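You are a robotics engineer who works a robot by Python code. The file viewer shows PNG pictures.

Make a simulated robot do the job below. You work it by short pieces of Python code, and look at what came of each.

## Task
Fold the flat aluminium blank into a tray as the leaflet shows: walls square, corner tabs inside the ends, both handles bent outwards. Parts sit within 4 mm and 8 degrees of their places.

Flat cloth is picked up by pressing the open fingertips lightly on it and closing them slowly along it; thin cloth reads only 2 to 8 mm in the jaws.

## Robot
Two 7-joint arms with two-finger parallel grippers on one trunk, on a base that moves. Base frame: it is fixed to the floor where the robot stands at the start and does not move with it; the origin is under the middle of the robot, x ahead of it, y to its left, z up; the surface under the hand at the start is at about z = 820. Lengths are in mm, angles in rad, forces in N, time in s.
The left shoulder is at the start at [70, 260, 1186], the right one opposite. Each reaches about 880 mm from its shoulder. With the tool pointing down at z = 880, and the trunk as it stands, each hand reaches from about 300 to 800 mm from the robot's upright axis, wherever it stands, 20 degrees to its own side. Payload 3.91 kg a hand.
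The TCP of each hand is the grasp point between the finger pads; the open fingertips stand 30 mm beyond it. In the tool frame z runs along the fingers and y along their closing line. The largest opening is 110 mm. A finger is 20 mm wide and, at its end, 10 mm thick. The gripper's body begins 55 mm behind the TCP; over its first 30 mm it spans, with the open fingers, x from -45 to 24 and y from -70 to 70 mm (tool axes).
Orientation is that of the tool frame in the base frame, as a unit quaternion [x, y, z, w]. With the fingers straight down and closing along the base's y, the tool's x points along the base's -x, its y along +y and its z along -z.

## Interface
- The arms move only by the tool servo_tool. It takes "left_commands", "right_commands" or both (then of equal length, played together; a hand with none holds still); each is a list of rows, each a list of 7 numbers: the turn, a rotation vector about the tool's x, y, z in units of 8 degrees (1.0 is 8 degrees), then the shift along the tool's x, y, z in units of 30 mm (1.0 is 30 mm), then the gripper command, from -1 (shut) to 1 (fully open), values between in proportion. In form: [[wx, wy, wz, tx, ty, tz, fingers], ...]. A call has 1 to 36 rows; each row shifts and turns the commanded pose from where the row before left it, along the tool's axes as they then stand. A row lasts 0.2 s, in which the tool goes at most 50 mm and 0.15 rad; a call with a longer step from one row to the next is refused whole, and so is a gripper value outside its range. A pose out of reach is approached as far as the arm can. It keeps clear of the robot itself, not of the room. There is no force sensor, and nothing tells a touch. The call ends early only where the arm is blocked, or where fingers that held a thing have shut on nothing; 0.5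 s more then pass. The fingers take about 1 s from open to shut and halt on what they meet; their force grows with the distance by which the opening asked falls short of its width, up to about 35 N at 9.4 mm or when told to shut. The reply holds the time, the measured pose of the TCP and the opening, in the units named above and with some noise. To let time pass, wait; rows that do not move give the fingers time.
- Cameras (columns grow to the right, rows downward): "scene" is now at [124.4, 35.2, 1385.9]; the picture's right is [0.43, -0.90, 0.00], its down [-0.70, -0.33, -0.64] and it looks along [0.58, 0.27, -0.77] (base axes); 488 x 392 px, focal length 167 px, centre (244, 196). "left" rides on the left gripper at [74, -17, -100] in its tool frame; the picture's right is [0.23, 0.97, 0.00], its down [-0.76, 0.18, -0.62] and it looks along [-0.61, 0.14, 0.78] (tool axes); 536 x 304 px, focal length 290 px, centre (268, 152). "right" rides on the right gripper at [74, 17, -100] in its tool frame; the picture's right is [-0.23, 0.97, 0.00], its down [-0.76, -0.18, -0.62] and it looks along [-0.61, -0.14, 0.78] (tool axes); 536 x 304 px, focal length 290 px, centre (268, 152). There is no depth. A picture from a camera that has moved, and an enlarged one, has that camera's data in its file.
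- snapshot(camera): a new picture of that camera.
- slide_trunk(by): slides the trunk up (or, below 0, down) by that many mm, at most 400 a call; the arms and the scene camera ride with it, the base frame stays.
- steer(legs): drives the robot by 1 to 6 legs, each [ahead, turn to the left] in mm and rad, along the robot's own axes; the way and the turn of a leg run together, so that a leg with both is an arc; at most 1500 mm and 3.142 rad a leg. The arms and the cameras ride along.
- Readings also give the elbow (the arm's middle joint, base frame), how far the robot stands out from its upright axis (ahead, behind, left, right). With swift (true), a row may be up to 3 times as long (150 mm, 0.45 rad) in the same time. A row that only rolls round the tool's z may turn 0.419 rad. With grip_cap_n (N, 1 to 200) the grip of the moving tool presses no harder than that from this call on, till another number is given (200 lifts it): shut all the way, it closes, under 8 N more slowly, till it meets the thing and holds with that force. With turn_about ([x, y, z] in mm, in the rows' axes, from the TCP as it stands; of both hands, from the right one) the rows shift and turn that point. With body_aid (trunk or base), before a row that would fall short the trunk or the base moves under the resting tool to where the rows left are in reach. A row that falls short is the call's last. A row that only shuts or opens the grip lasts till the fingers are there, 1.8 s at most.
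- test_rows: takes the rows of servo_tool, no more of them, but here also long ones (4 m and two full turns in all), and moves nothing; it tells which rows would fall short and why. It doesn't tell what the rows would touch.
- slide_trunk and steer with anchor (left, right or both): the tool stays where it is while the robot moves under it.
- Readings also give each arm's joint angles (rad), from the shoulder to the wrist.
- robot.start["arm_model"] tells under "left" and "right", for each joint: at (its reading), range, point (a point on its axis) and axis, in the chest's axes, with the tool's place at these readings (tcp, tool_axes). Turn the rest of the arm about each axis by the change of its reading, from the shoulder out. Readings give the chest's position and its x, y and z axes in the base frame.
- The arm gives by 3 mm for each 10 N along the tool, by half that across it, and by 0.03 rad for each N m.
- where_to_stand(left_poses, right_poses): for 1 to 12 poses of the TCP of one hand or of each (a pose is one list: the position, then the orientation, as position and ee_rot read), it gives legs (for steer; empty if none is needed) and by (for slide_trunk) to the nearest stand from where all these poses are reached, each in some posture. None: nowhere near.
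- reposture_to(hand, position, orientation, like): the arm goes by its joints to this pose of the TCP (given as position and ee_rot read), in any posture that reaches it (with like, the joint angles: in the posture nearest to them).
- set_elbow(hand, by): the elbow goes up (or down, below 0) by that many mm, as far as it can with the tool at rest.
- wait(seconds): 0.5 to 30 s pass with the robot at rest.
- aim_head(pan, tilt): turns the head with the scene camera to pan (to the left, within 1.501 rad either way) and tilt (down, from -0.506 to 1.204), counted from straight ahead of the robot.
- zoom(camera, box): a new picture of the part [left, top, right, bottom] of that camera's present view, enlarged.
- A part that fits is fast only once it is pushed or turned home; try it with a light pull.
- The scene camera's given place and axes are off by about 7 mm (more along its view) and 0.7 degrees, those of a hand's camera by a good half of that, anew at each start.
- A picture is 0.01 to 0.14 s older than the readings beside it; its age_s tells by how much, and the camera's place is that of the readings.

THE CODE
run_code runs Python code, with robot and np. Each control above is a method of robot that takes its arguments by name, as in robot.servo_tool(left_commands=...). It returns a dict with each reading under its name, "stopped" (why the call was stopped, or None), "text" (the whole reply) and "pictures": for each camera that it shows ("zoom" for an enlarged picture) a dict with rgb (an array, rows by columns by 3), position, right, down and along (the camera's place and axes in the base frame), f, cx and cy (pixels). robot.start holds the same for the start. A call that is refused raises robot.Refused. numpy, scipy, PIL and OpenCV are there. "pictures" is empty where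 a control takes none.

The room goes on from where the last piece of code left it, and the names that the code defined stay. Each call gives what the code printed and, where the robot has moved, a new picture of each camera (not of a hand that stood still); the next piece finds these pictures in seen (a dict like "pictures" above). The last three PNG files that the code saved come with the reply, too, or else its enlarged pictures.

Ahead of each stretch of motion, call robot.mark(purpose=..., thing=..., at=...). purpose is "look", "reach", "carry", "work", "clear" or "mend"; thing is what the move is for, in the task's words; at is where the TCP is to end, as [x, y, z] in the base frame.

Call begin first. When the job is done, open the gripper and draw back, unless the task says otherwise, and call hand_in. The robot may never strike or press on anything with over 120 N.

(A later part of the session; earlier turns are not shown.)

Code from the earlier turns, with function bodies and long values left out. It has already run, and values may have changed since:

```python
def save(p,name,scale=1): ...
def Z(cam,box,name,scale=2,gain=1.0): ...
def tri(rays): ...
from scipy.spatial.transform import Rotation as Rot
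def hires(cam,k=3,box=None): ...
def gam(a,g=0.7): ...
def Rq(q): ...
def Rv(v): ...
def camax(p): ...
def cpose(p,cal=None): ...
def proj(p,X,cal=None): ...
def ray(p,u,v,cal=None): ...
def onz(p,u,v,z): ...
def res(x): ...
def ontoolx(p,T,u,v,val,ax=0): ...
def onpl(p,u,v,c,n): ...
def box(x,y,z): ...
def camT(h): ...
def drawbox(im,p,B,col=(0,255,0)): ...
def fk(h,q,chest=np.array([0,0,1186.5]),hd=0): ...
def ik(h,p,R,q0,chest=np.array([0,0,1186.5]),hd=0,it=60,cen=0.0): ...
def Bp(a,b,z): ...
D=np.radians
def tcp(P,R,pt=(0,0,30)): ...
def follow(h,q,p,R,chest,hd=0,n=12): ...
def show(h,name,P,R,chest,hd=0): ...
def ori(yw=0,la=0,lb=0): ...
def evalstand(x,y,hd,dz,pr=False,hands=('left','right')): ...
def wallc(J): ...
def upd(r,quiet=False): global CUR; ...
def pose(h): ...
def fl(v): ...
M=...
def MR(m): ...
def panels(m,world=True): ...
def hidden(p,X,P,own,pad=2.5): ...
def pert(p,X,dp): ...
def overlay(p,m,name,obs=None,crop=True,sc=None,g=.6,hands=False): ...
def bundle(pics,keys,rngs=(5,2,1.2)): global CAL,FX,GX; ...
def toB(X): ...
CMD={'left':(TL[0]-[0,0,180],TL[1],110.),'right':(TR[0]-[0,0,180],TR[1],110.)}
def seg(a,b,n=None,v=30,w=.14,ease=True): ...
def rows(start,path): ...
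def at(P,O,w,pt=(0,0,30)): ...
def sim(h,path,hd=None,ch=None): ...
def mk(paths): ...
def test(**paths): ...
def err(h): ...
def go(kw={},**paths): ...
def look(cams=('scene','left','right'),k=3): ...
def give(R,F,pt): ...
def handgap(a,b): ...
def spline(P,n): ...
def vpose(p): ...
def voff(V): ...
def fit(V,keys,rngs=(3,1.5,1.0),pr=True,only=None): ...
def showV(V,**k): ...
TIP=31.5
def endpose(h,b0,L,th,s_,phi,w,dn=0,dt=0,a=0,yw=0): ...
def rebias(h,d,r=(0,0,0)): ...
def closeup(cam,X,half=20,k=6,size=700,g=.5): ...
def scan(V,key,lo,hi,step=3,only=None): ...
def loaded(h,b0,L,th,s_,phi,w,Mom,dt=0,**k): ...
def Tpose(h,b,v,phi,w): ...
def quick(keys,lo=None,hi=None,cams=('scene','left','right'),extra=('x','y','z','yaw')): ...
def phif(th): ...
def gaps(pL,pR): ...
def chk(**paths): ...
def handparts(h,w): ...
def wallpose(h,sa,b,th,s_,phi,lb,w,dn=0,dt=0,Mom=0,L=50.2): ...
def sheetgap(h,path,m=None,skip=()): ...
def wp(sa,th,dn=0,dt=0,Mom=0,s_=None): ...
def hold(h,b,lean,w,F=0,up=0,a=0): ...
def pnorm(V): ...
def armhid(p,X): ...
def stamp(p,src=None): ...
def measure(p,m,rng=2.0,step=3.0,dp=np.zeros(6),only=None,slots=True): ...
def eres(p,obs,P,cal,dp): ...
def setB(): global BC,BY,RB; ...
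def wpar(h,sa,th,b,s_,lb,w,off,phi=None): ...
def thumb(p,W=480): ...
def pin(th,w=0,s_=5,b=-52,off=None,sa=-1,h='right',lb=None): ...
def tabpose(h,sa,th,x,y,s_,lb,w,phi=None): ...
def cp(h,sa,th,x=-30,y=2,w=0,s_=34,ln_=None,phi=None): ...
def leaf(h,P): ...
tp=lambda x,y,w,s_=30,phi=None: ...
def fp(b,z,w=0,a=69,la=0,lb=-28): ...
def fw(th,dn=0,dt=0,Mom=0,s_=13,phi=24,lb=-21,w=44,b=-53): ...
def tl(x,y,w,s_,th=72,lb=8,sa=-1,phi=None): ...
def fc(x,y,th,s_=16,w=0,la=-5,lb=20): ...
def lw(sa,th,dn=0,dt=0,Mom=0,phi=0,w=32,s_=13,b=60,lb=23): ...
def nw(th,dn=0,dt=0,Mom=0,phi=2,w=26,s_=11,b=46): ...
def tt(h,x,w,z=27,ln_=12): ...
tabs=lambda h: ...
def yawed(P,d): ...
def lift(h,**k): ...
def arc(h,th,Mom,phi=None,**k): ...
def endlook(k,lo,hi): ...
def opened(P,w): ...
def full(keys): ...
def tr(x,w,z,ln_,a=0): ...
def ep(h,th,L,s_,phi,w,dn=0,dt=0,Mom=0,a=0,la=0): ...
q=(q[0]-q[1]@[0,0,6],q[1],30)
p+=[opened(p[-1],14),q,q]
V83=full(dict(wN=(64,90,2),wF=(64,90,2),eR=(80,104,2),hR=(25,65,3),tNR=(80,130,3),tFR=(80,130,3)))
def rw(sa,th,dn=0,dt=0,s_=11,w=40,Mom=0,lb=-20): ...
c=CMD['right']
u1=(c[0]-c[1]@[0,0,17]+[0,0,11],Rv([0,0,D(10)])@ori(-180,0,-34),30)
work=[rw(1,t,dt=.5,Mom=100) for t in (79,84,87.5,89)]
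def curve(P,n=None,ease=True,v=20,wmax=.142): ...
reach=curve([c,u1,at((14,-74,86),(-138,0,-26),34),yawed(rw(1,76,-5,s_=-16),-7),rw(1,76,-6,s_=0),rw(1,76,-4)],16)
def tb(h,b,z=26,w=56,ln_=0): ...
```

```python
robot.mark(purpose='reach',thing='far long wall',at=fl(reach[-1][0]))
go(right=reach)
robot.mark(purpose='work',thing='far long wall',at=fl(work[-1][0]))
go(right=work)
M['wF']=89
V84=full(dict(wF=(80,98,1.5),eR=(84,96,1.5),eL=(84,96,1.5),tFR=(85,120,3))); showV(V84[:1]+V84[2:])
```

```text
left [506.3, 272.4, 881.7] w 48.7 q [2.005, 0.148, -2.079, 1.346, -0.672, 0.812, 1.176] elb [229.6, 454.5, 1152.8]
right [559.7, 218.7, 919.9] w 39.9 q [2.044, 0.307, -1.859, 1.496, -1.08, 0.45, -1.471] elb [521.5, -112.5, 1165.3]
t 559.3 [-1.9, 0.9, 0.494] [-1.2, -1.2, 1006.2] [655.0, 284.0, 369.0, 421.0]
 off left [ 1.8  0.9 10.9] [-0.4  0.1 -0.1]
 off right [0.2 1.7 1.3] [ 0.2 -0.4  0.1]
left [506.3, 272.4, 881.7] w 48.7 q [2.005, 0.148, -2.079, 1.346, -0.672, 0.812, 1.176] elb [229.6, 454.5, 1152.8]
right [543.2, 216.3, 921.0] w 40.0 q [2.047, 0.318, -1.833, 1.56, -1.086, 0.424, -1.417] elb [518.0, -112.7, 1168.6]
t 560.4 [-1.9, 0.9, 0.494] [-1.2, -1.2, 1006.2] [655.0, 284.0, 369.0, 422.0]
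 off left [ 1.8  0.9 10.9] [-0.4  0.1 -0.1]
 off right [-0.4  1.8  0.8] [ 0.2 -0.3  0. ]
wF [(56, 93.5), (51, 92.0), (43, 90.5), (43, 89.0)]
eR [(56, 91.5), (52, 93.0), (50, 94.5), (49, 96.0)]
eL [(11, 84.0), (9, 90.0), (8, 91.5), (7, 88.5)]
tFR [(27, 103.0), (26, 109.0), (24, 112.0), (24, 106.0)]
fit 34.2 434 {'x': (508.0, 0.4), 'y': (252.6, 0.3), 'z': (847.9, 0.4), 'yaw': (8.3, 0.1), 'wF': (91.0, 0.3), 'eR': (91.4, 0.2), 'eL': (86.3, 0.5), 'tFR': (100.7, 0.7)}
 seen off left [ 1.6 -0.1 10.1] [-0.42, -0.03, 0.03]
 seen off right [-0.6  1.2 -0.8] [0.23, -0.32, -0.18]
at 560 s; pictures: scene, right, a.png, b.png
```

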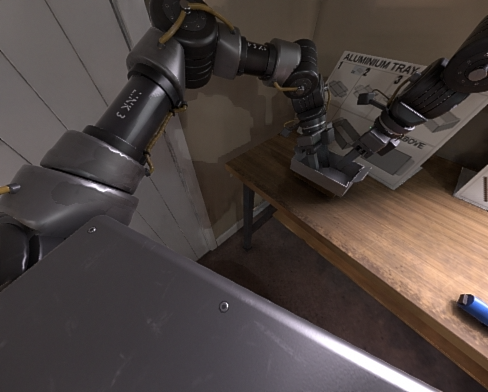

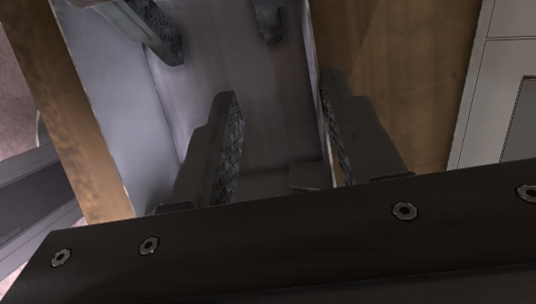

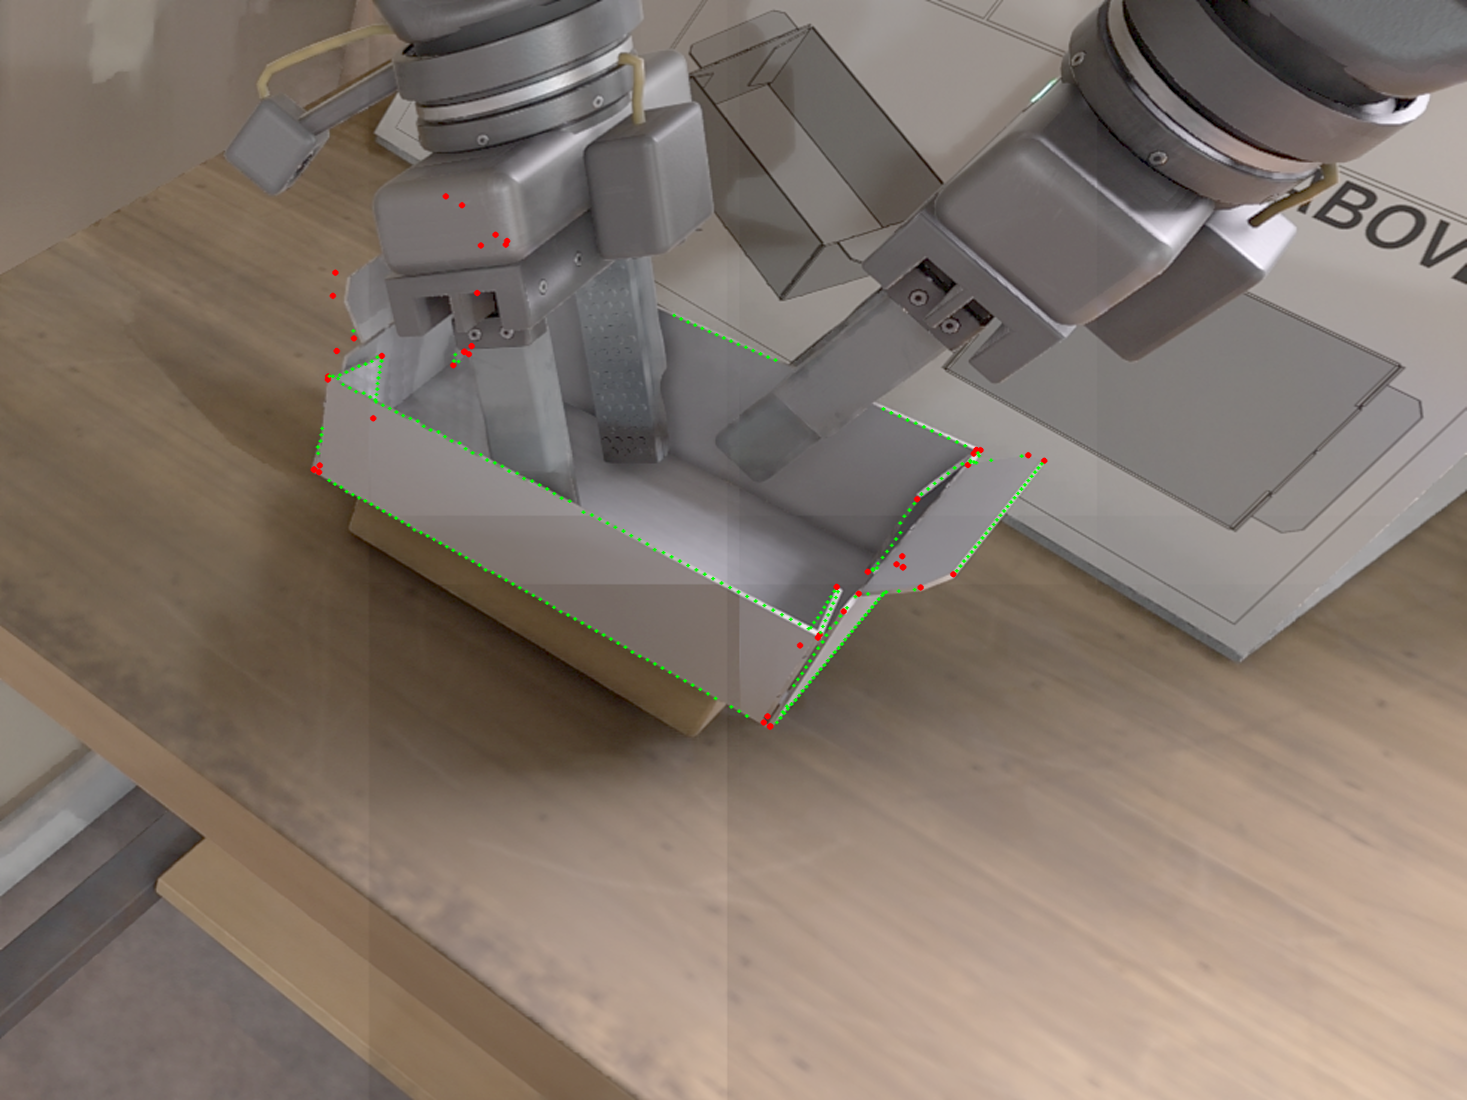

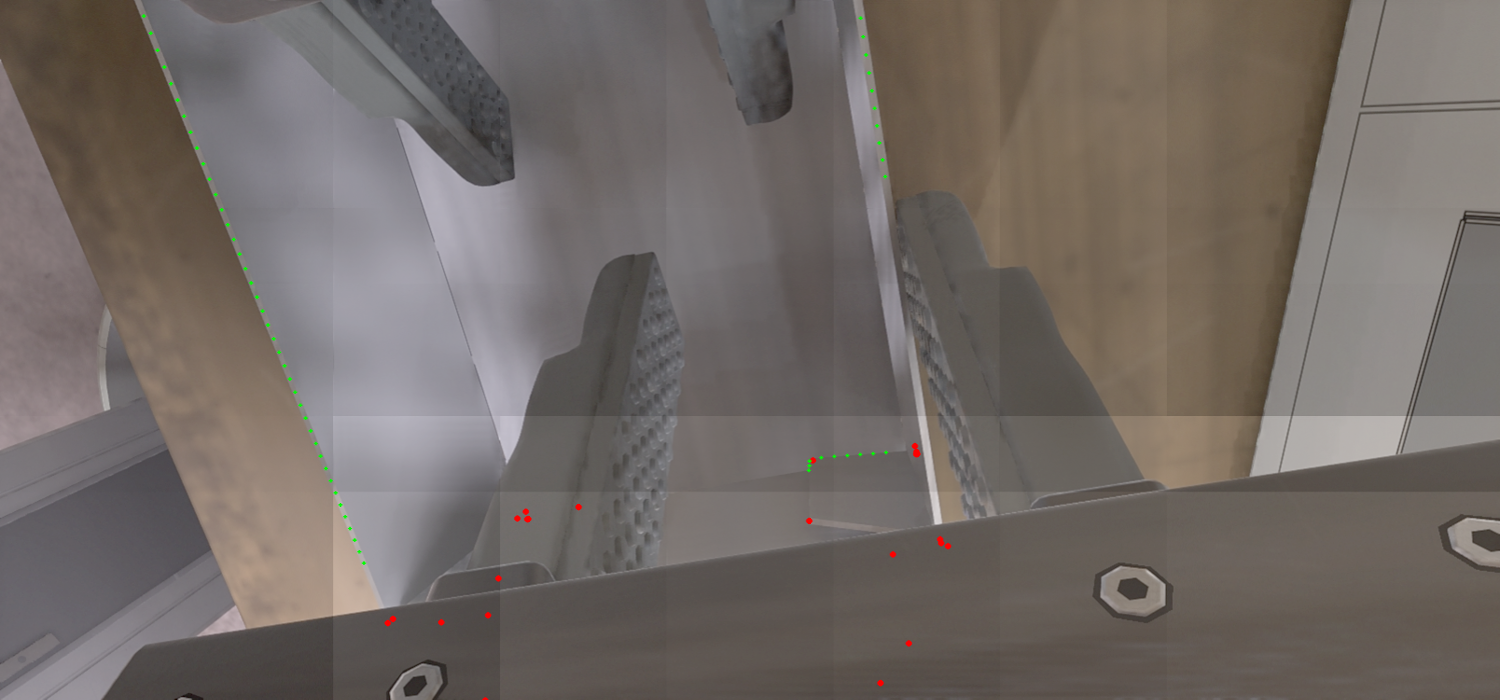

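```python
M['eL']=91; fit(V84,['x','y','z','yaw','wF','wN','eL','eR'],rngs=(2,1.2,1))
reach=curve([CMD['right'],rw(1,86,s_=3),rw(1,86,s_=-12),at((-10,-42,66),(-90,0,-20),40,(-10,0,TIP)),rw(-1,76,-5,s_=-12),rw(-1,76,-6,s_=1),rw(-1,76,-4)],9)
work=[rw(-1,t,dt=.5,Mom=100) for t in (79,84,87,88)]
chk(right=reach+work); print(sheetgap('right',reach))
robot.mark(purpose='work',thing='near long wall',at=fl(work[-1][0]))
go(right=reach+work)
M['wN']=89
V85=full(dict(wN=(80,98,1.5))); fit(V85,['x','y','z','yaw','wF','wN','eL','eR','tNR','tFR','hR'],rngs=(2,1.2,1)); showV(V85[:1]+V85[2:])
```

```text
fit 24.4 455 {'x': (507.6, 0.4), 'y': (252.6, 0.3), 'z': (847.9, 0.3), 'yaw': (8.3, 0.1), 'wF': (90.5, 0.3), 'wN': (76.3, 0.2), 'eL': (91.3, 0.3), 'eR': (91.2, 0.1)}
 seen off left [1.4 0.4 9.9] [-0.44, -0.04, 0.01]
 seen off right [-0.5  1.2 -0.7] [0.23, -0.32, -0.17]
sim right 13 q [2.06, 0.33, -1.75, 1.79, -1.1, 0.35, -1.22] err 0.0 wall 468 leaflet 112 lowest 886 elb [ 516.6 -125.2 1173.9]
  [(34, -33, 54), (33, -33, 67), (18, -33, 70), (2, -33, 71), (-15, -33, 71), (-31, -33, 69), (-46, -33, 66), (-49, -33, 53), (-47, -33, 42), (-40, -33, 43), (-35, -33, 43), (-33, -33, 43), (-32, -33, 43)]
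gaps [40, 46, 46, 47, 47, 47, 44, 38, 33, 33, 34, 35, 35]
every row is in reach
['4 tipp/wF', '14 tipp/wF', '16 tipp/wF', '25 tipp/wF', '25 tipm/wN', '17 tipm/wN', '15 tipm/wN', '8 tipm/wN', '6 tipm/wN']
left [506.3, 272.3, 881.7] w 48.7 q [2.005, 0.148, -2.079, 1.344, -0.672, 0.813, 1.178] elb [229.6, 454.5, 1152.8]
right [480.5, 206.7, 919.7] w 40.1 q [2.065, 0.339, -1.761, 1.796, -1.08, 0.342, -1.206] elb [518.6, -124.0, 1174.2]
t 563.2 [-1.9, 0.9, 0.494] [-0.6, -0.9, 1006.0] [655.0, 284.0, 369.0, 420.0]
 off left [ 1.7  0.8 10.9] [-0.4  0.1 -0.1]
 off right [-1.3  1.5 -0.5] [ 0.2 -0.3  0. ]
wN [(168, 89.0), (134, 87.5), (132, 90.5), (117, 86.0)]
fit 28.9 398 {'x': (507.2, 0.3), 'y': (252.4, 0.3), 'z': (848.2, 0.3), 'yaw': (8.4, 0.1), 'wN': (88.6, 0.2)}
 seen off left [ 1.   0.5 10.2] [-0.42, -0.04, 0.01]
 seen off right [-0.5  1.1 -1.3] [0.27, -0.22, -0.02]
fit 24.5 403 {'x': (507.1, 0.4), 'y': (252.5, 0.3), 'z': (848.3, 0.4), 'yaw': (8.4, 0.1), 'wF': (90.8, 0.4), 'wN': (88.5, 0.2), 'eL': (91.5, 0.3), 'eR': (91.5, 0.3), 'tNR': (99.4, 0.7), 'tFR': (100.7, 0.6), 'hR': (50.4, 1.3)}
 seen off left [ 0.8  0.4 10.3] [-0.42, -0.04, 0.01]
 seen off right [-0.7  0.9 -1.4] [0.26, -0.21, -0.01]
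at 563 s; pictures: scene, right, a.png, b.png
```

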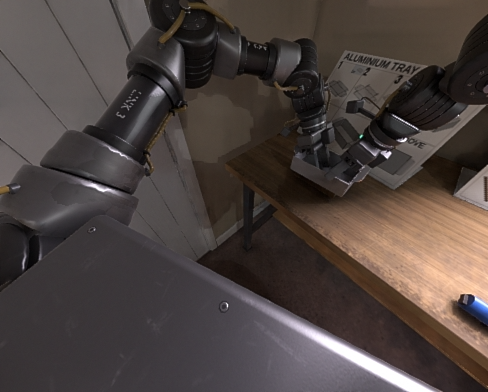

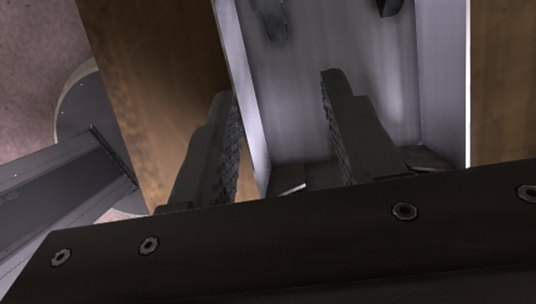

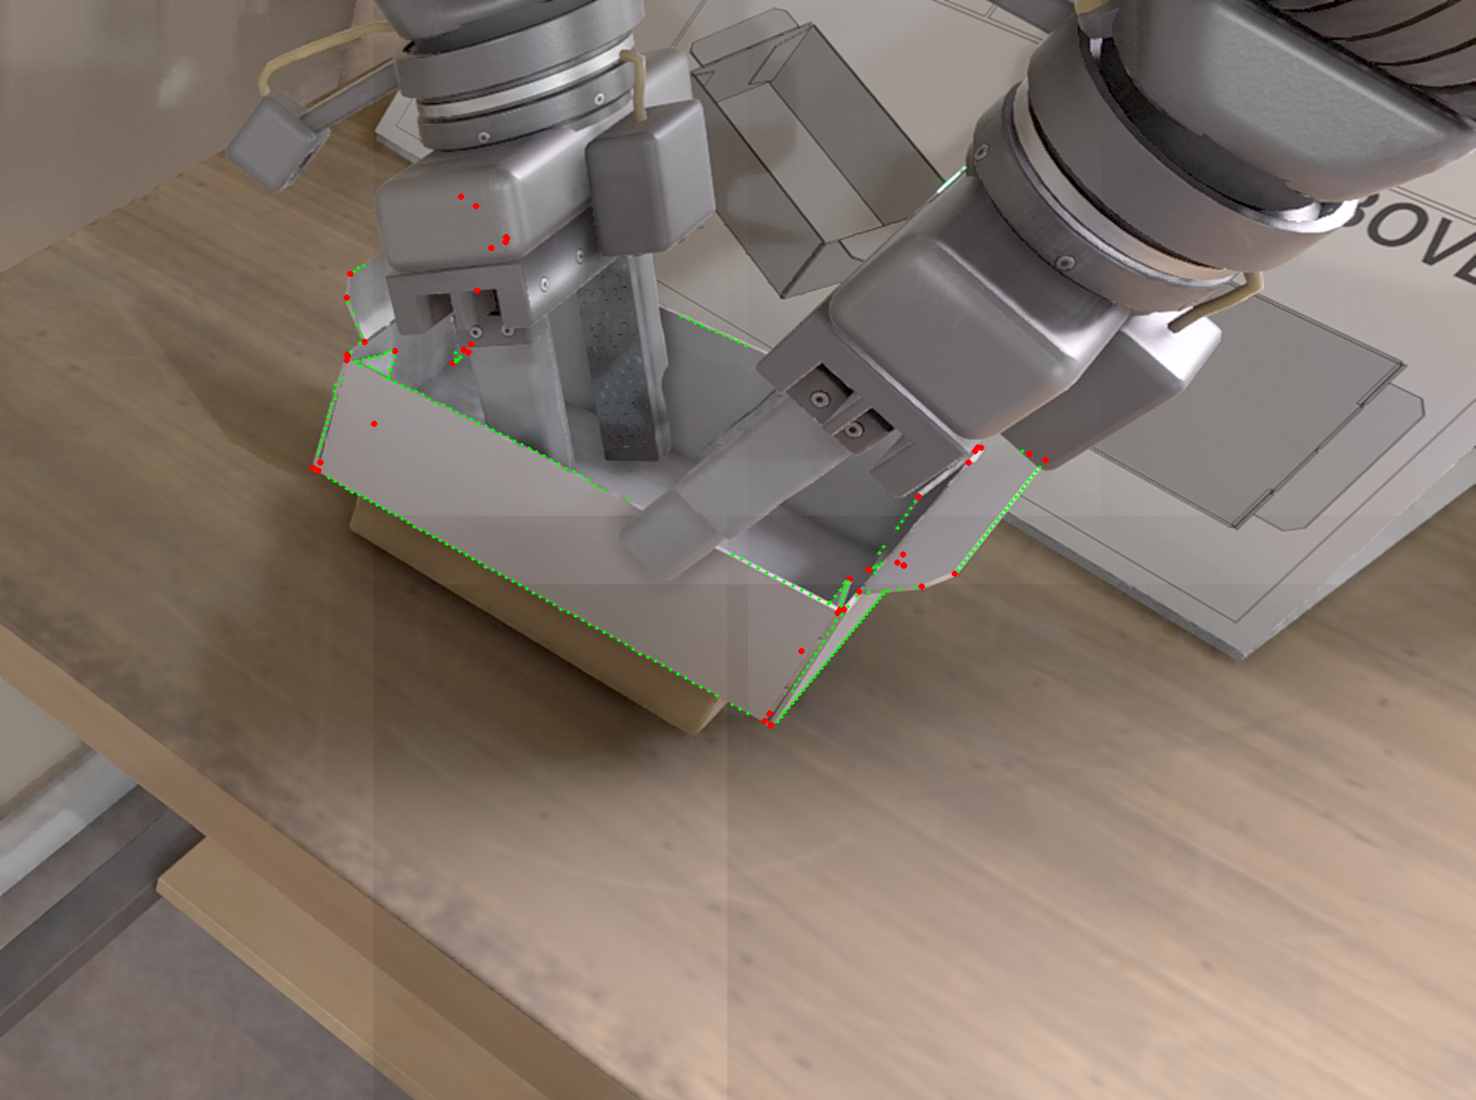

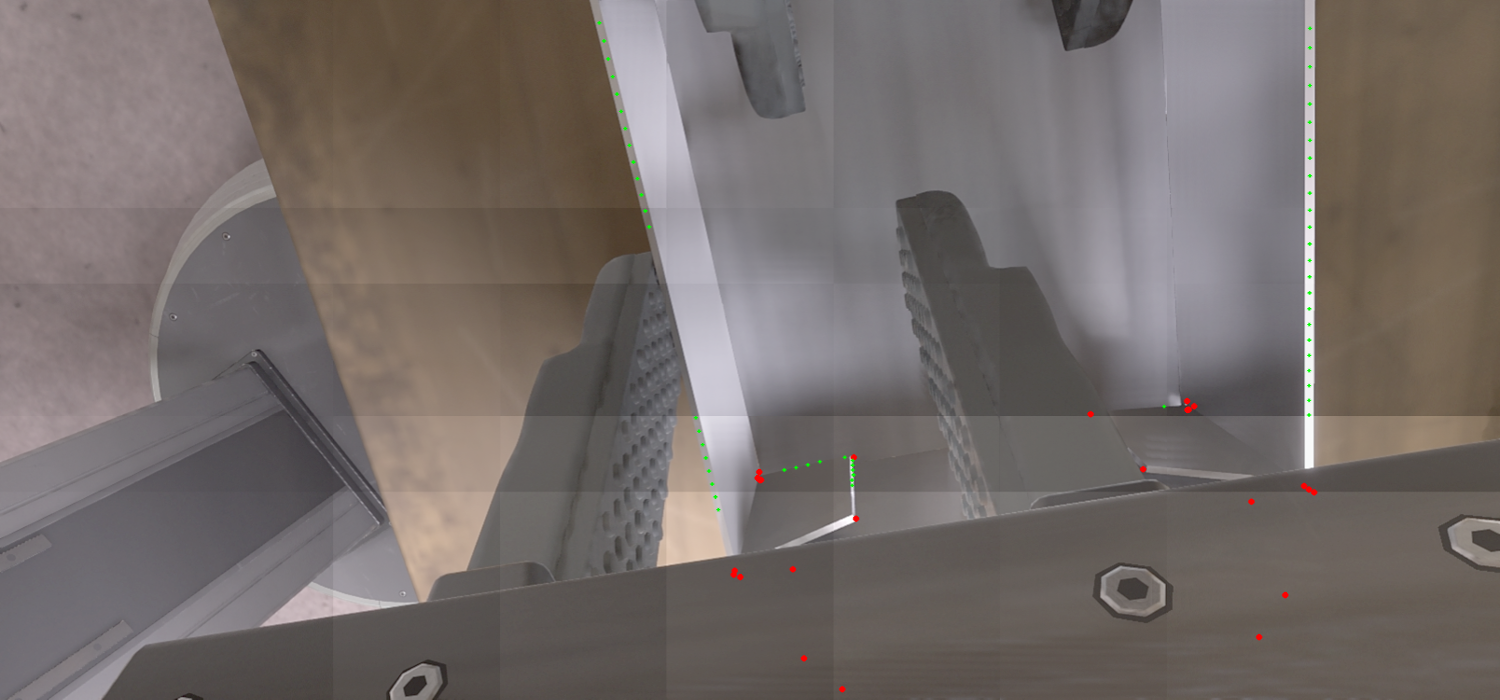

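```python
last=[rw(-1,89.8,dt=.5,Mom=100)]*2
go(right=last)
V86=quick(['wN'])
reach=curve([CMD['right'],rw(-1,86,s_=3),rw(-1,86,s_=-11),at((-6,-58,62),(-90,0,-12),48,(-10,0,TIP)),tb('right',67,48,52,7),tb('right',72,29,52,4)],7)
work=[tb('right',b,28,52,l) for b,l in ((77,3),(80.5,2),(82,2))]
chk(right=reach+work); print(sheetgap('right',reach+work))
robot.mark(purpose='work',thing='right corner tabs',at=fl(work[-1][0]))
go(right=reach+work)
M['tNR']=M['tFR']=93
V87=quick(['wF','wN','eR','tNR','tFR']); showV(V87[:1]+V87[2:])
```

```text
left [506.3, 272.3, 881.7] w 48.7 q [2.005, 0.148, -2.079, 1.344, -0.672, 0.813, 1.178] elb [229.6, 454.5, 1152.8]
right [482.6, 206.8, 919.9] w 40.5 q [2.065, 0.339, -1.763, 1.792, -1.082, 0.344, -1.21] elb [518.6, -124.0, 1174.2]
t 563.7 [-1.9, 0.9, 0.494] [-0.7, -0.9, 1006.0] [655.0, 284.0, 369.0, 420.0]
 off left [ 1.7  0.8 10.9] [-0.4  0.1 -0.1]
 off right [-0.8  1.3 -0.3] [ 0.2 -0.3  0. ]
fit 23.4 409 {'x': (507.2, 0.3), 'y': (252.8, 0.3), 'z': (848.3, 0.3), 'yaw': (8.4, 0.1), 'wN': (89.8, 0.2)}
 seen off left [ 0.9  0.5 10.4] [-0.41, -0.04, 0.02]
 seen off right [-1.   1.5 -0.9] [0.22, -0.18, -0.01]
sim right 10 q [2.13, 0.16, -1.94, 1.55, -1.27, 0.55, -1.42] err 0.1 wall 438 leaflet 116 lowest 877 elb [ 487.1  -71.8 1197.7]
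  [(-34, -33, 53), (-34, -33, 65), (-20, -40, 66), (-7, -48, 66), (0, -56, 55), (0, -60, 42), (0, -62, 31), (0, -67, 30), (0, -71, 30), (0, -72, 30)]
gaps [39, 45, 50, 51, 40, 28, 20, 21, 21, 22]
every row is in reach
['4 tipm/wN', '12 tipm/wN', '12 tipm/wN', '16 tipm/wN', '14 tipm/wN', '9 tipm/tNR', '6 tipp/tFR', '1 tipp/tFR', '0 tipp/tFR', '0 tipp/tFR']
left [506.3, 272.2, 881.7] w 48.7 q [2.007, 0.148, -2.079, 1.344, -0.672, 0.815, 1.178] elb [231.7, 456.9, 1150.7]
right [516.4, 183.8, 908.8] w 52.0 q [2.168, 0.159, -2.009, 1.569, -1.196, 0.586, -1.386] elb [480.9, -67.8, 1206.4]
t 566.0 [-1.9, 0.9, 0.494] [-0.6, -0.9, 1005.6] [655.0, 284.0, 369.0, 363.0]
 off left [ 1.7  0.7 10.9] [-0.4  0.1 -0.1]
 off right [-0.8  3.3  0.3] [ 0.2  0.1 -0.1]
fit 25.0 396 {'x': (507.7, 0.4), 'y': (252.9, 0.3), 'z': (848.0, 0.3), 'yaw': (8.6, 0.1), 'wF': (90.7, 0.4), 'wN': (89.6, 0.2), 'eR': (91.3, 0.2), 'tNR': (95.9, 1.6), 'tFR': (92.3, 0.8)}
 seen off left [ 1.1  0.4 10.1] [-0.46, -0.04, 0.03]
 seen off right [-0.1  1.1 -0.3] [0.27, 0.08, -0.16]
at 566 s; pictures: scene, right, a.png, b.png
```

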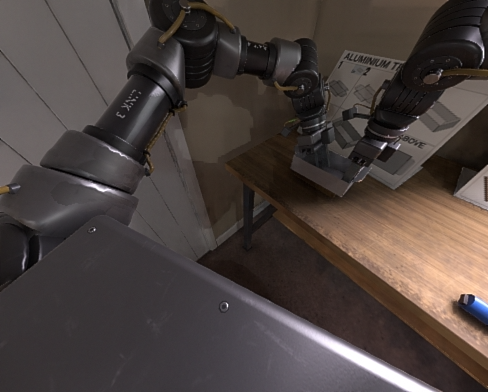

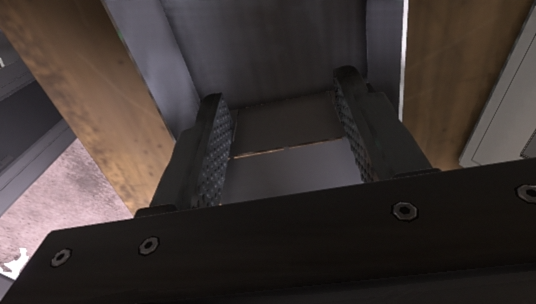

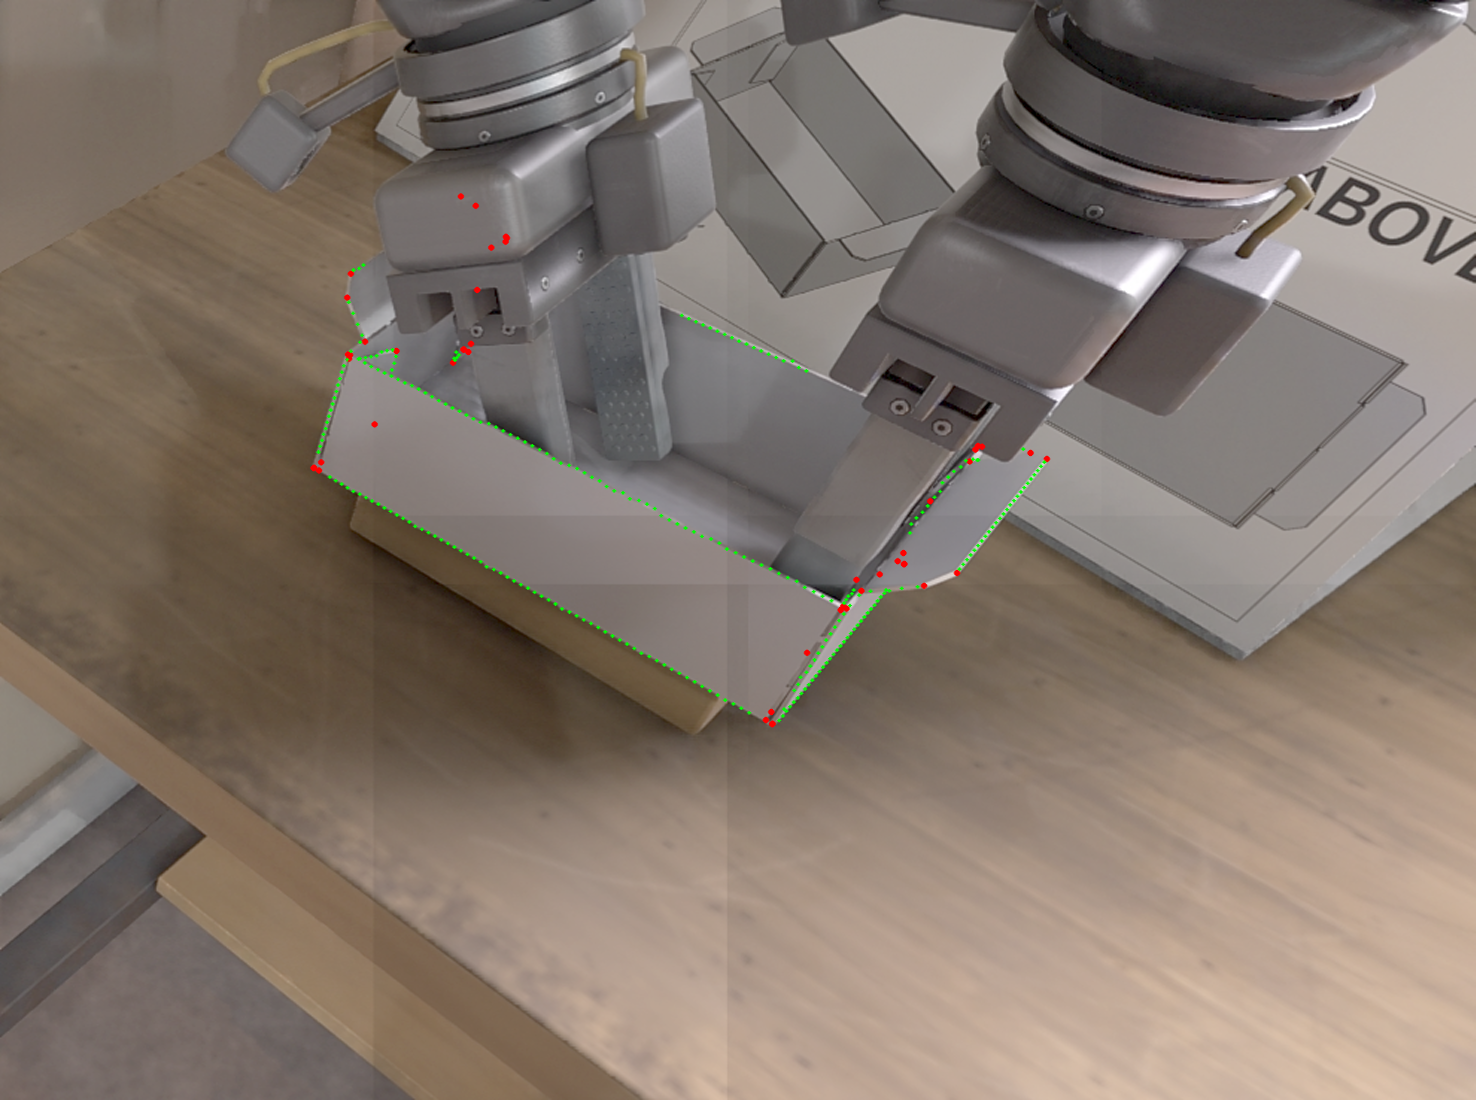

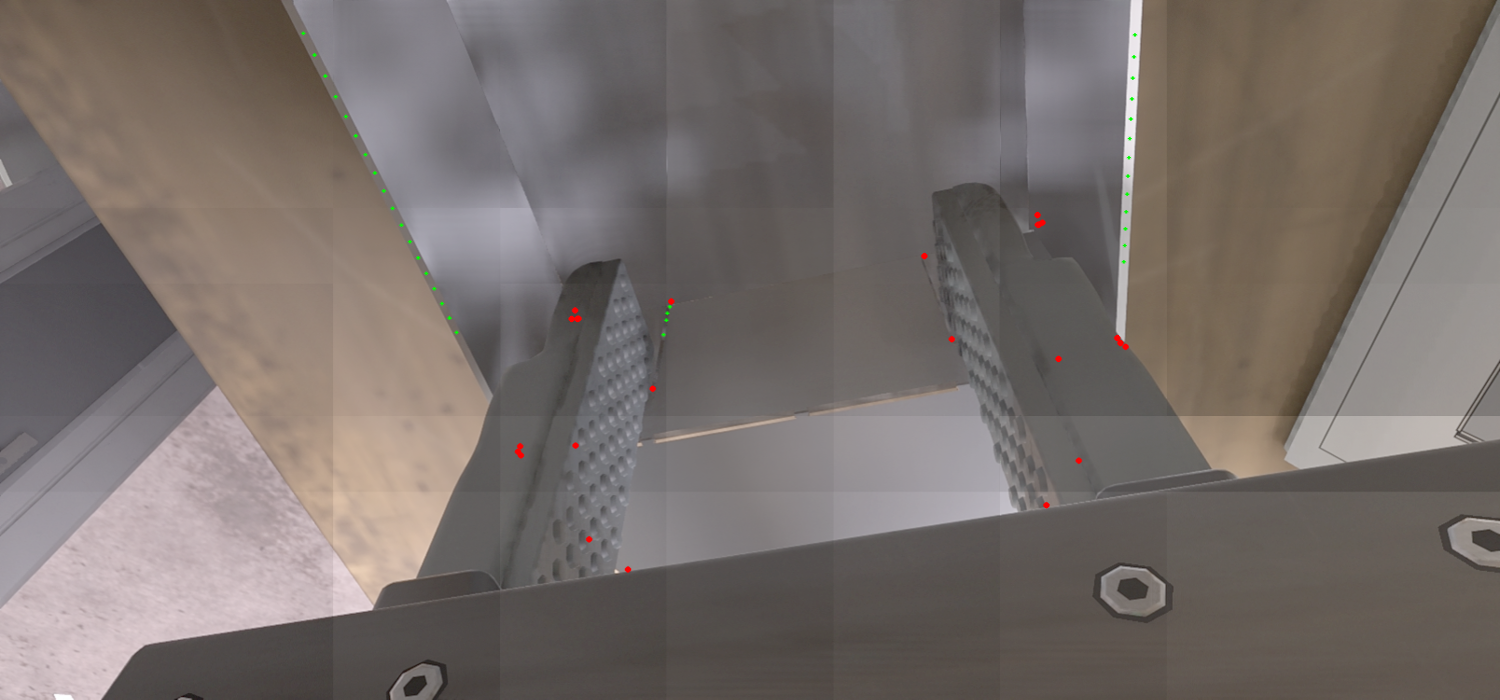

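```python
M['x'],M['y'],M['yaw']=507.4,252.8,8.45; setB()
go(right=[tb('right',83.3,28,52,2)]*2)
V88=quick(['eR','tNR','tFR'])
def hp(h,eta,Mom=0,d=6,lam=20,w=30,up=0,inw=0):
    sg=1 if h=='left' else -1; H=np.array([83.9-inw,49.3]); e=np.array([np.sin(D(eta)),np.cos(D(eta))]); n=np.array([-e[1],e[0]])
    g=np.array([np.cos(D(lam)),-np.sin(D(lam))]); f=np.array([np.sin(D(lam)),np.cos(D(lam))])
    if eta<90+lam: U=H+22*e+.75*n-d*g; F=-f*Mom/max(9,22*np.sin(D(eta-lam)))
    else: U=H+(22-d)*e+.75*n; F=-n*Mom/(22-d)
    U=U+up*f; pt=(-10*sg,0,TIP); p,R,w=at((0,sg*U[0],U[1]),(-90,0,sg*lam),w,pt)
    return (p+give(R,(0,sg*F[0],F[1]),pt),R,w)
reach=curve([CMD['right'],tb('right',76,38,46,4),tb('right',80,66,34,12),hp('right',49,up=9,inw=4),hp('right',49,up=3)],8)
chk(right=reach); print(sheetgap('right',reach))
robot.mark(purpose='reach',thing='right handle',at=fl(reach[-1][0]))
go(right=reach)
V89=quick(['wF','wN','eR','hR','tNR','tFR']); showV(V89[:1]+V89[2:])
```

```text
left [506.3, 272.2, 881.7] w 48.7 q [2.007, 0.148, -2.079, 1.344, -0.672, 0.813, 1.178] elb [231.7, 456.9, 1150.7]
right [518.0, 181.2, 908.5] w 52.0 q [2.168, 0.164, -2.007, 1.576, -1.196, 0.583, -1.384] elb [483.2, -70.6, 1207.8]
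t 566.7 [-1.9, 0.9, 0.494] [-0.6, -0.9, 1005.6] [655.0, 284.0, 369.0, 365.0]
 off left [ 1.7  0.7 10.9] [-0.4  0.1 -0.1]
 off right [-0.  2.  0.] [ 0.2  0.1 -0.2]
fit 20.5 373 {'x': (507.2, 0.3), 'y': (252.6, 0.3), 'z': (848.1, 0.3), 'yaw': (8.6, 0.1), 'eR': (91.3, 0.2), 'tNR': (93.0, 1.9), 'tFR': (87.2, 4.6)}
 seen off left [ 0.6  0.3 10.3] [-0.46, -0.03, 0.03]
 seen off right [-1.2  0.5 -0.2] [0.21, 0.03, -0.11]
sim right 8 q [2.18, 0.5, -1.87, 1.83, -1.05, 0.46, -1.33] err 0.0 wall 441 leaflet 122 lowest 884 elb [ 512.7 -195.6 1196.1]
  [(0, -67, 37), (0, -66, 47), (0, -67, 59), (0, -70, 70), (0, -81, 71), (0, -91, 72), (0, -101, 73), (0, -105, 67)]
gaps [26, 37, 53, 72, 88, 98, 107, 108]
every row is in reach
['4 tipm/tNR', '7 tipm/tNR', '10 tipp/eR', '15 tipp/hR', '10 tipm/hR', '4 tipp/hR', '7 tipp/hR', '4 tipm/hR']
left [506.4, 272.1, 881.7] w 48.7 q [2.007, 0.148, -2.079, 1.346, -0.672, 0.813, 1.178] elb [231.7, 456.9, 1150.7]
right [523.5, 138.8, 944.1] w 31.0 q [2.175, 0.501, -1.866, 1.836, -1.059, 0.449, -1.321] elb [515.4, -195.7, 1195.3]
t 568.7 [-1.9, 0.9, 0.494] [-0.6, -1.0, 1005.6] [655.0, 284.0, 369.0, 486.0]
 off left [ 1.8  0.6 10.9] [-0.4  0.1 -0.1]
 off right [-0.8  0.4  0.1] [-0.2 -0.2 -0. ]
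fit 35.4 452 {'x': (506.9, 0.4), 'y': (252.4, 0.3), 'z': (848.4, 0.3), 'yaw': (8.3, 0.1), 'wF': (91.0, 0.3), 'wN': (90.2, 0.2), 'eR': (91.1, 0.2), 'hR': (49.3, 1.0), 'tNR': (90.6, 0.5), 'tFR': (73.3, 7.0)}
 seen off left [ 0.8  0.2 10.3] [-0.45, -0.03, 0.03]
 seen off right [-0.6  1.7  0.8] [-0.18, -0.26, -0.12]
at 569 s; pictures: scene, right, a.png, b.png
```

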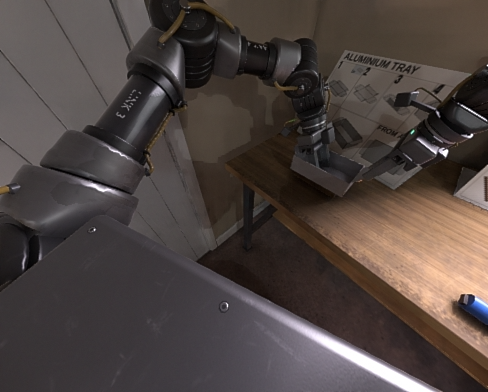

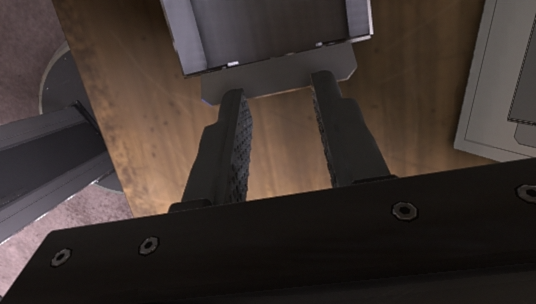

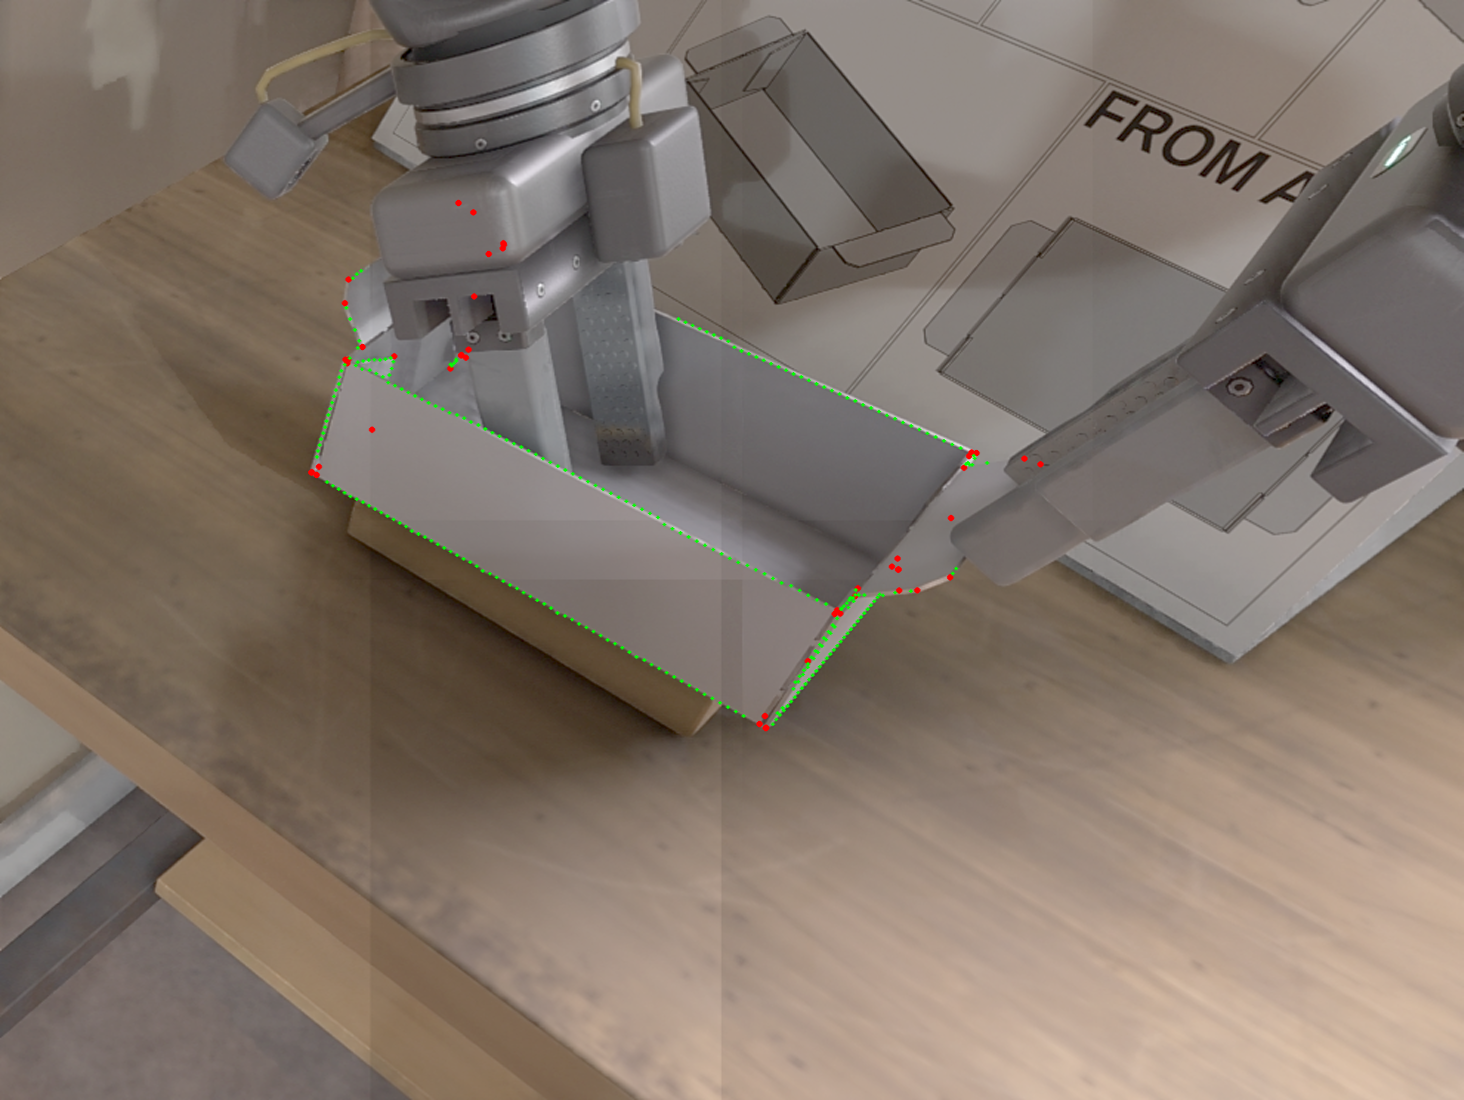

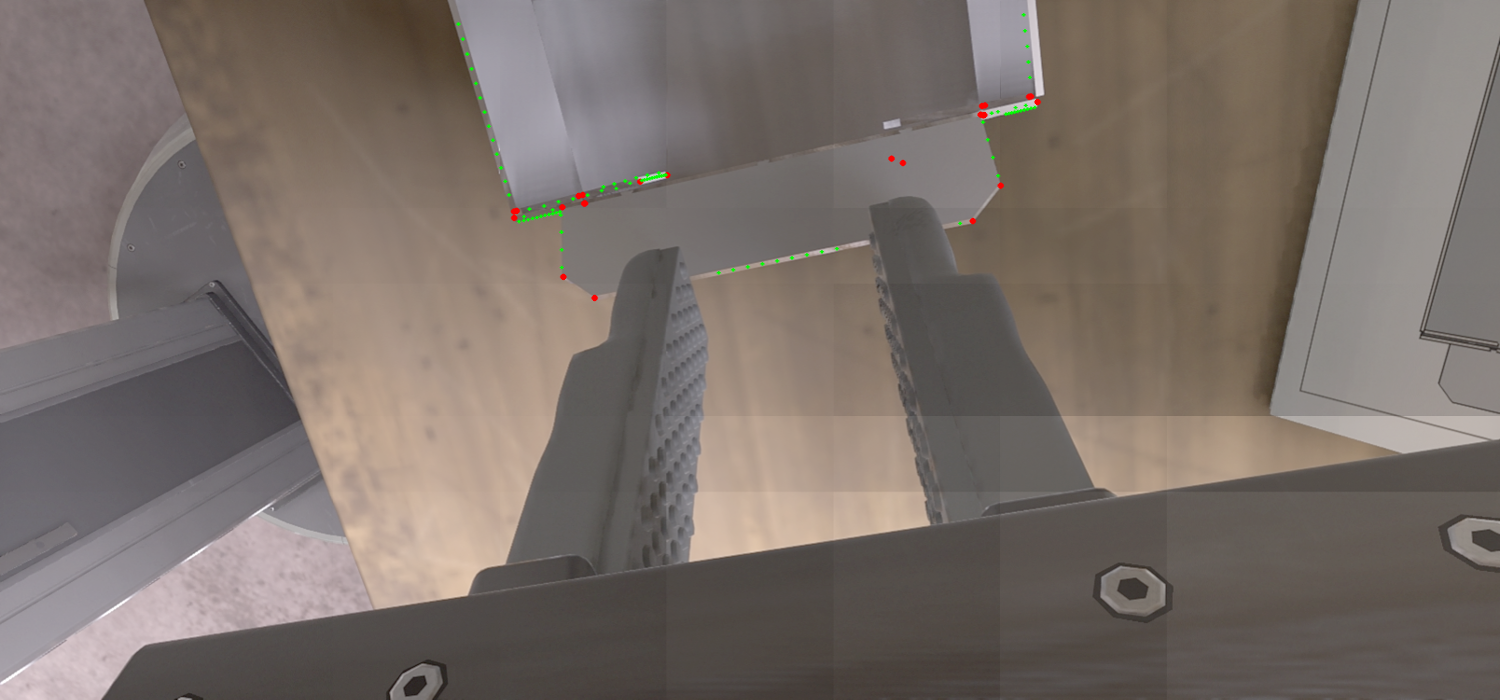

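```python
M['tFR']=91
def press(h,etas,**k): return [hp(h,e,float(np.interp(e,[45,60,110,150],[30,90,200,240])),**k) for e in etas]
work=press('right',(52,62,74,87,100,112,123,133,141),d=5.2)
chk(right=work); print(sheetgap('right',work[-2:],dict(M,hR=142),skip=('tipp','tipm')))
robot.mark(purpose='work',thing='right handle',at=fl(hp('right',151,240)[0]))
go(right=work)
M['hR']=142
V90=full(dict(hR=(110,170,2))); fit(V90,['x','y','z','yaw','wF','wN','eR','hR'],rngs=(2,1.2,1)); showV(V90[:1]+V90[2:])
```

```text
sim right 9 q [2.11, 0.5, -1.88, 1.86, -1.02, 0.38, -1.32] err 0.0 wall 539 leaflet 119 lowest 876 elb [ 523.6 -190.8 1175.8]
  [(0, -105, 62), (0, -107, 58), (0, -109, 54), (0, -110, 49), (0, -110, 44), (0, -108, 38), (0, -107, 35), (0, -105, 33), (0, -103, 32)]
gaps [105, 105, 105, 103, 101, 98, 96, 93, 91]
every row is in reach
['25 finm/hR', '22 finp/hR']
left [506.3, 272.0, 881.7] w 48.7 q [2.005, 0.148, -2.08, 1.342, -0.674, 0.815, 1.176] elb [229.4, 453.7, 1151.7]
right [523.4, 139.9, 914.0] w 31.0 q [2.114, 0.517, -1.873, 1.869, -1.03, 0.377, -1.319] elb [524.9, -192.6, 1173.0]
t 570.7 [-1.9, 0.9, 0.494] [-2.4, -2.1, 1005.3] [655.0, 284.0, 368.0, 493.0]
 off left [ 1.7  0.5 10.9] [-0.2 -0.2 -0.1]
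 off right [-0.8 -1.1  5.4] [ 0.6 -0.2 -0.2]
hR [(28, 142.0), (28, 140.0), (28, 138.0), (25, 136.0)]
fit 48.0 471 {'x': (507.3, 0.3), 'y': (252.2, 0.3), 'z': (848.4, 0.3), 'yaw': (8.4, 0.1), 'hR': (139.7, 0.6)}
 seen off left [ 0.9 -0.3 10.1] [-0.29, -0.16, -0.07]
 seen off right [-0.2 -2.3  6. ] [0.38, -0.12, -0.07]
fit 43.7 473 {'x': (507.4, 0.3), 'y': (252.2, 0.3), 'z': (848.2, 0.3), 'yaw': (8.3, 0.1), 'wF': (89.1, 0.3), 'wN': (90.0, 0.2), 'eR': (90.9, 0.2), 'hR': (139.8, 0.6)}
 seen off left [ 1.3  0.1 10.4] [-0.3, -0.16, -0.05]
 seen off right [-0.2 -2.5  6.1] [0.38, -0.12, -0.08]
at 571 s; pictures: scene, right, a.png, b.png
```

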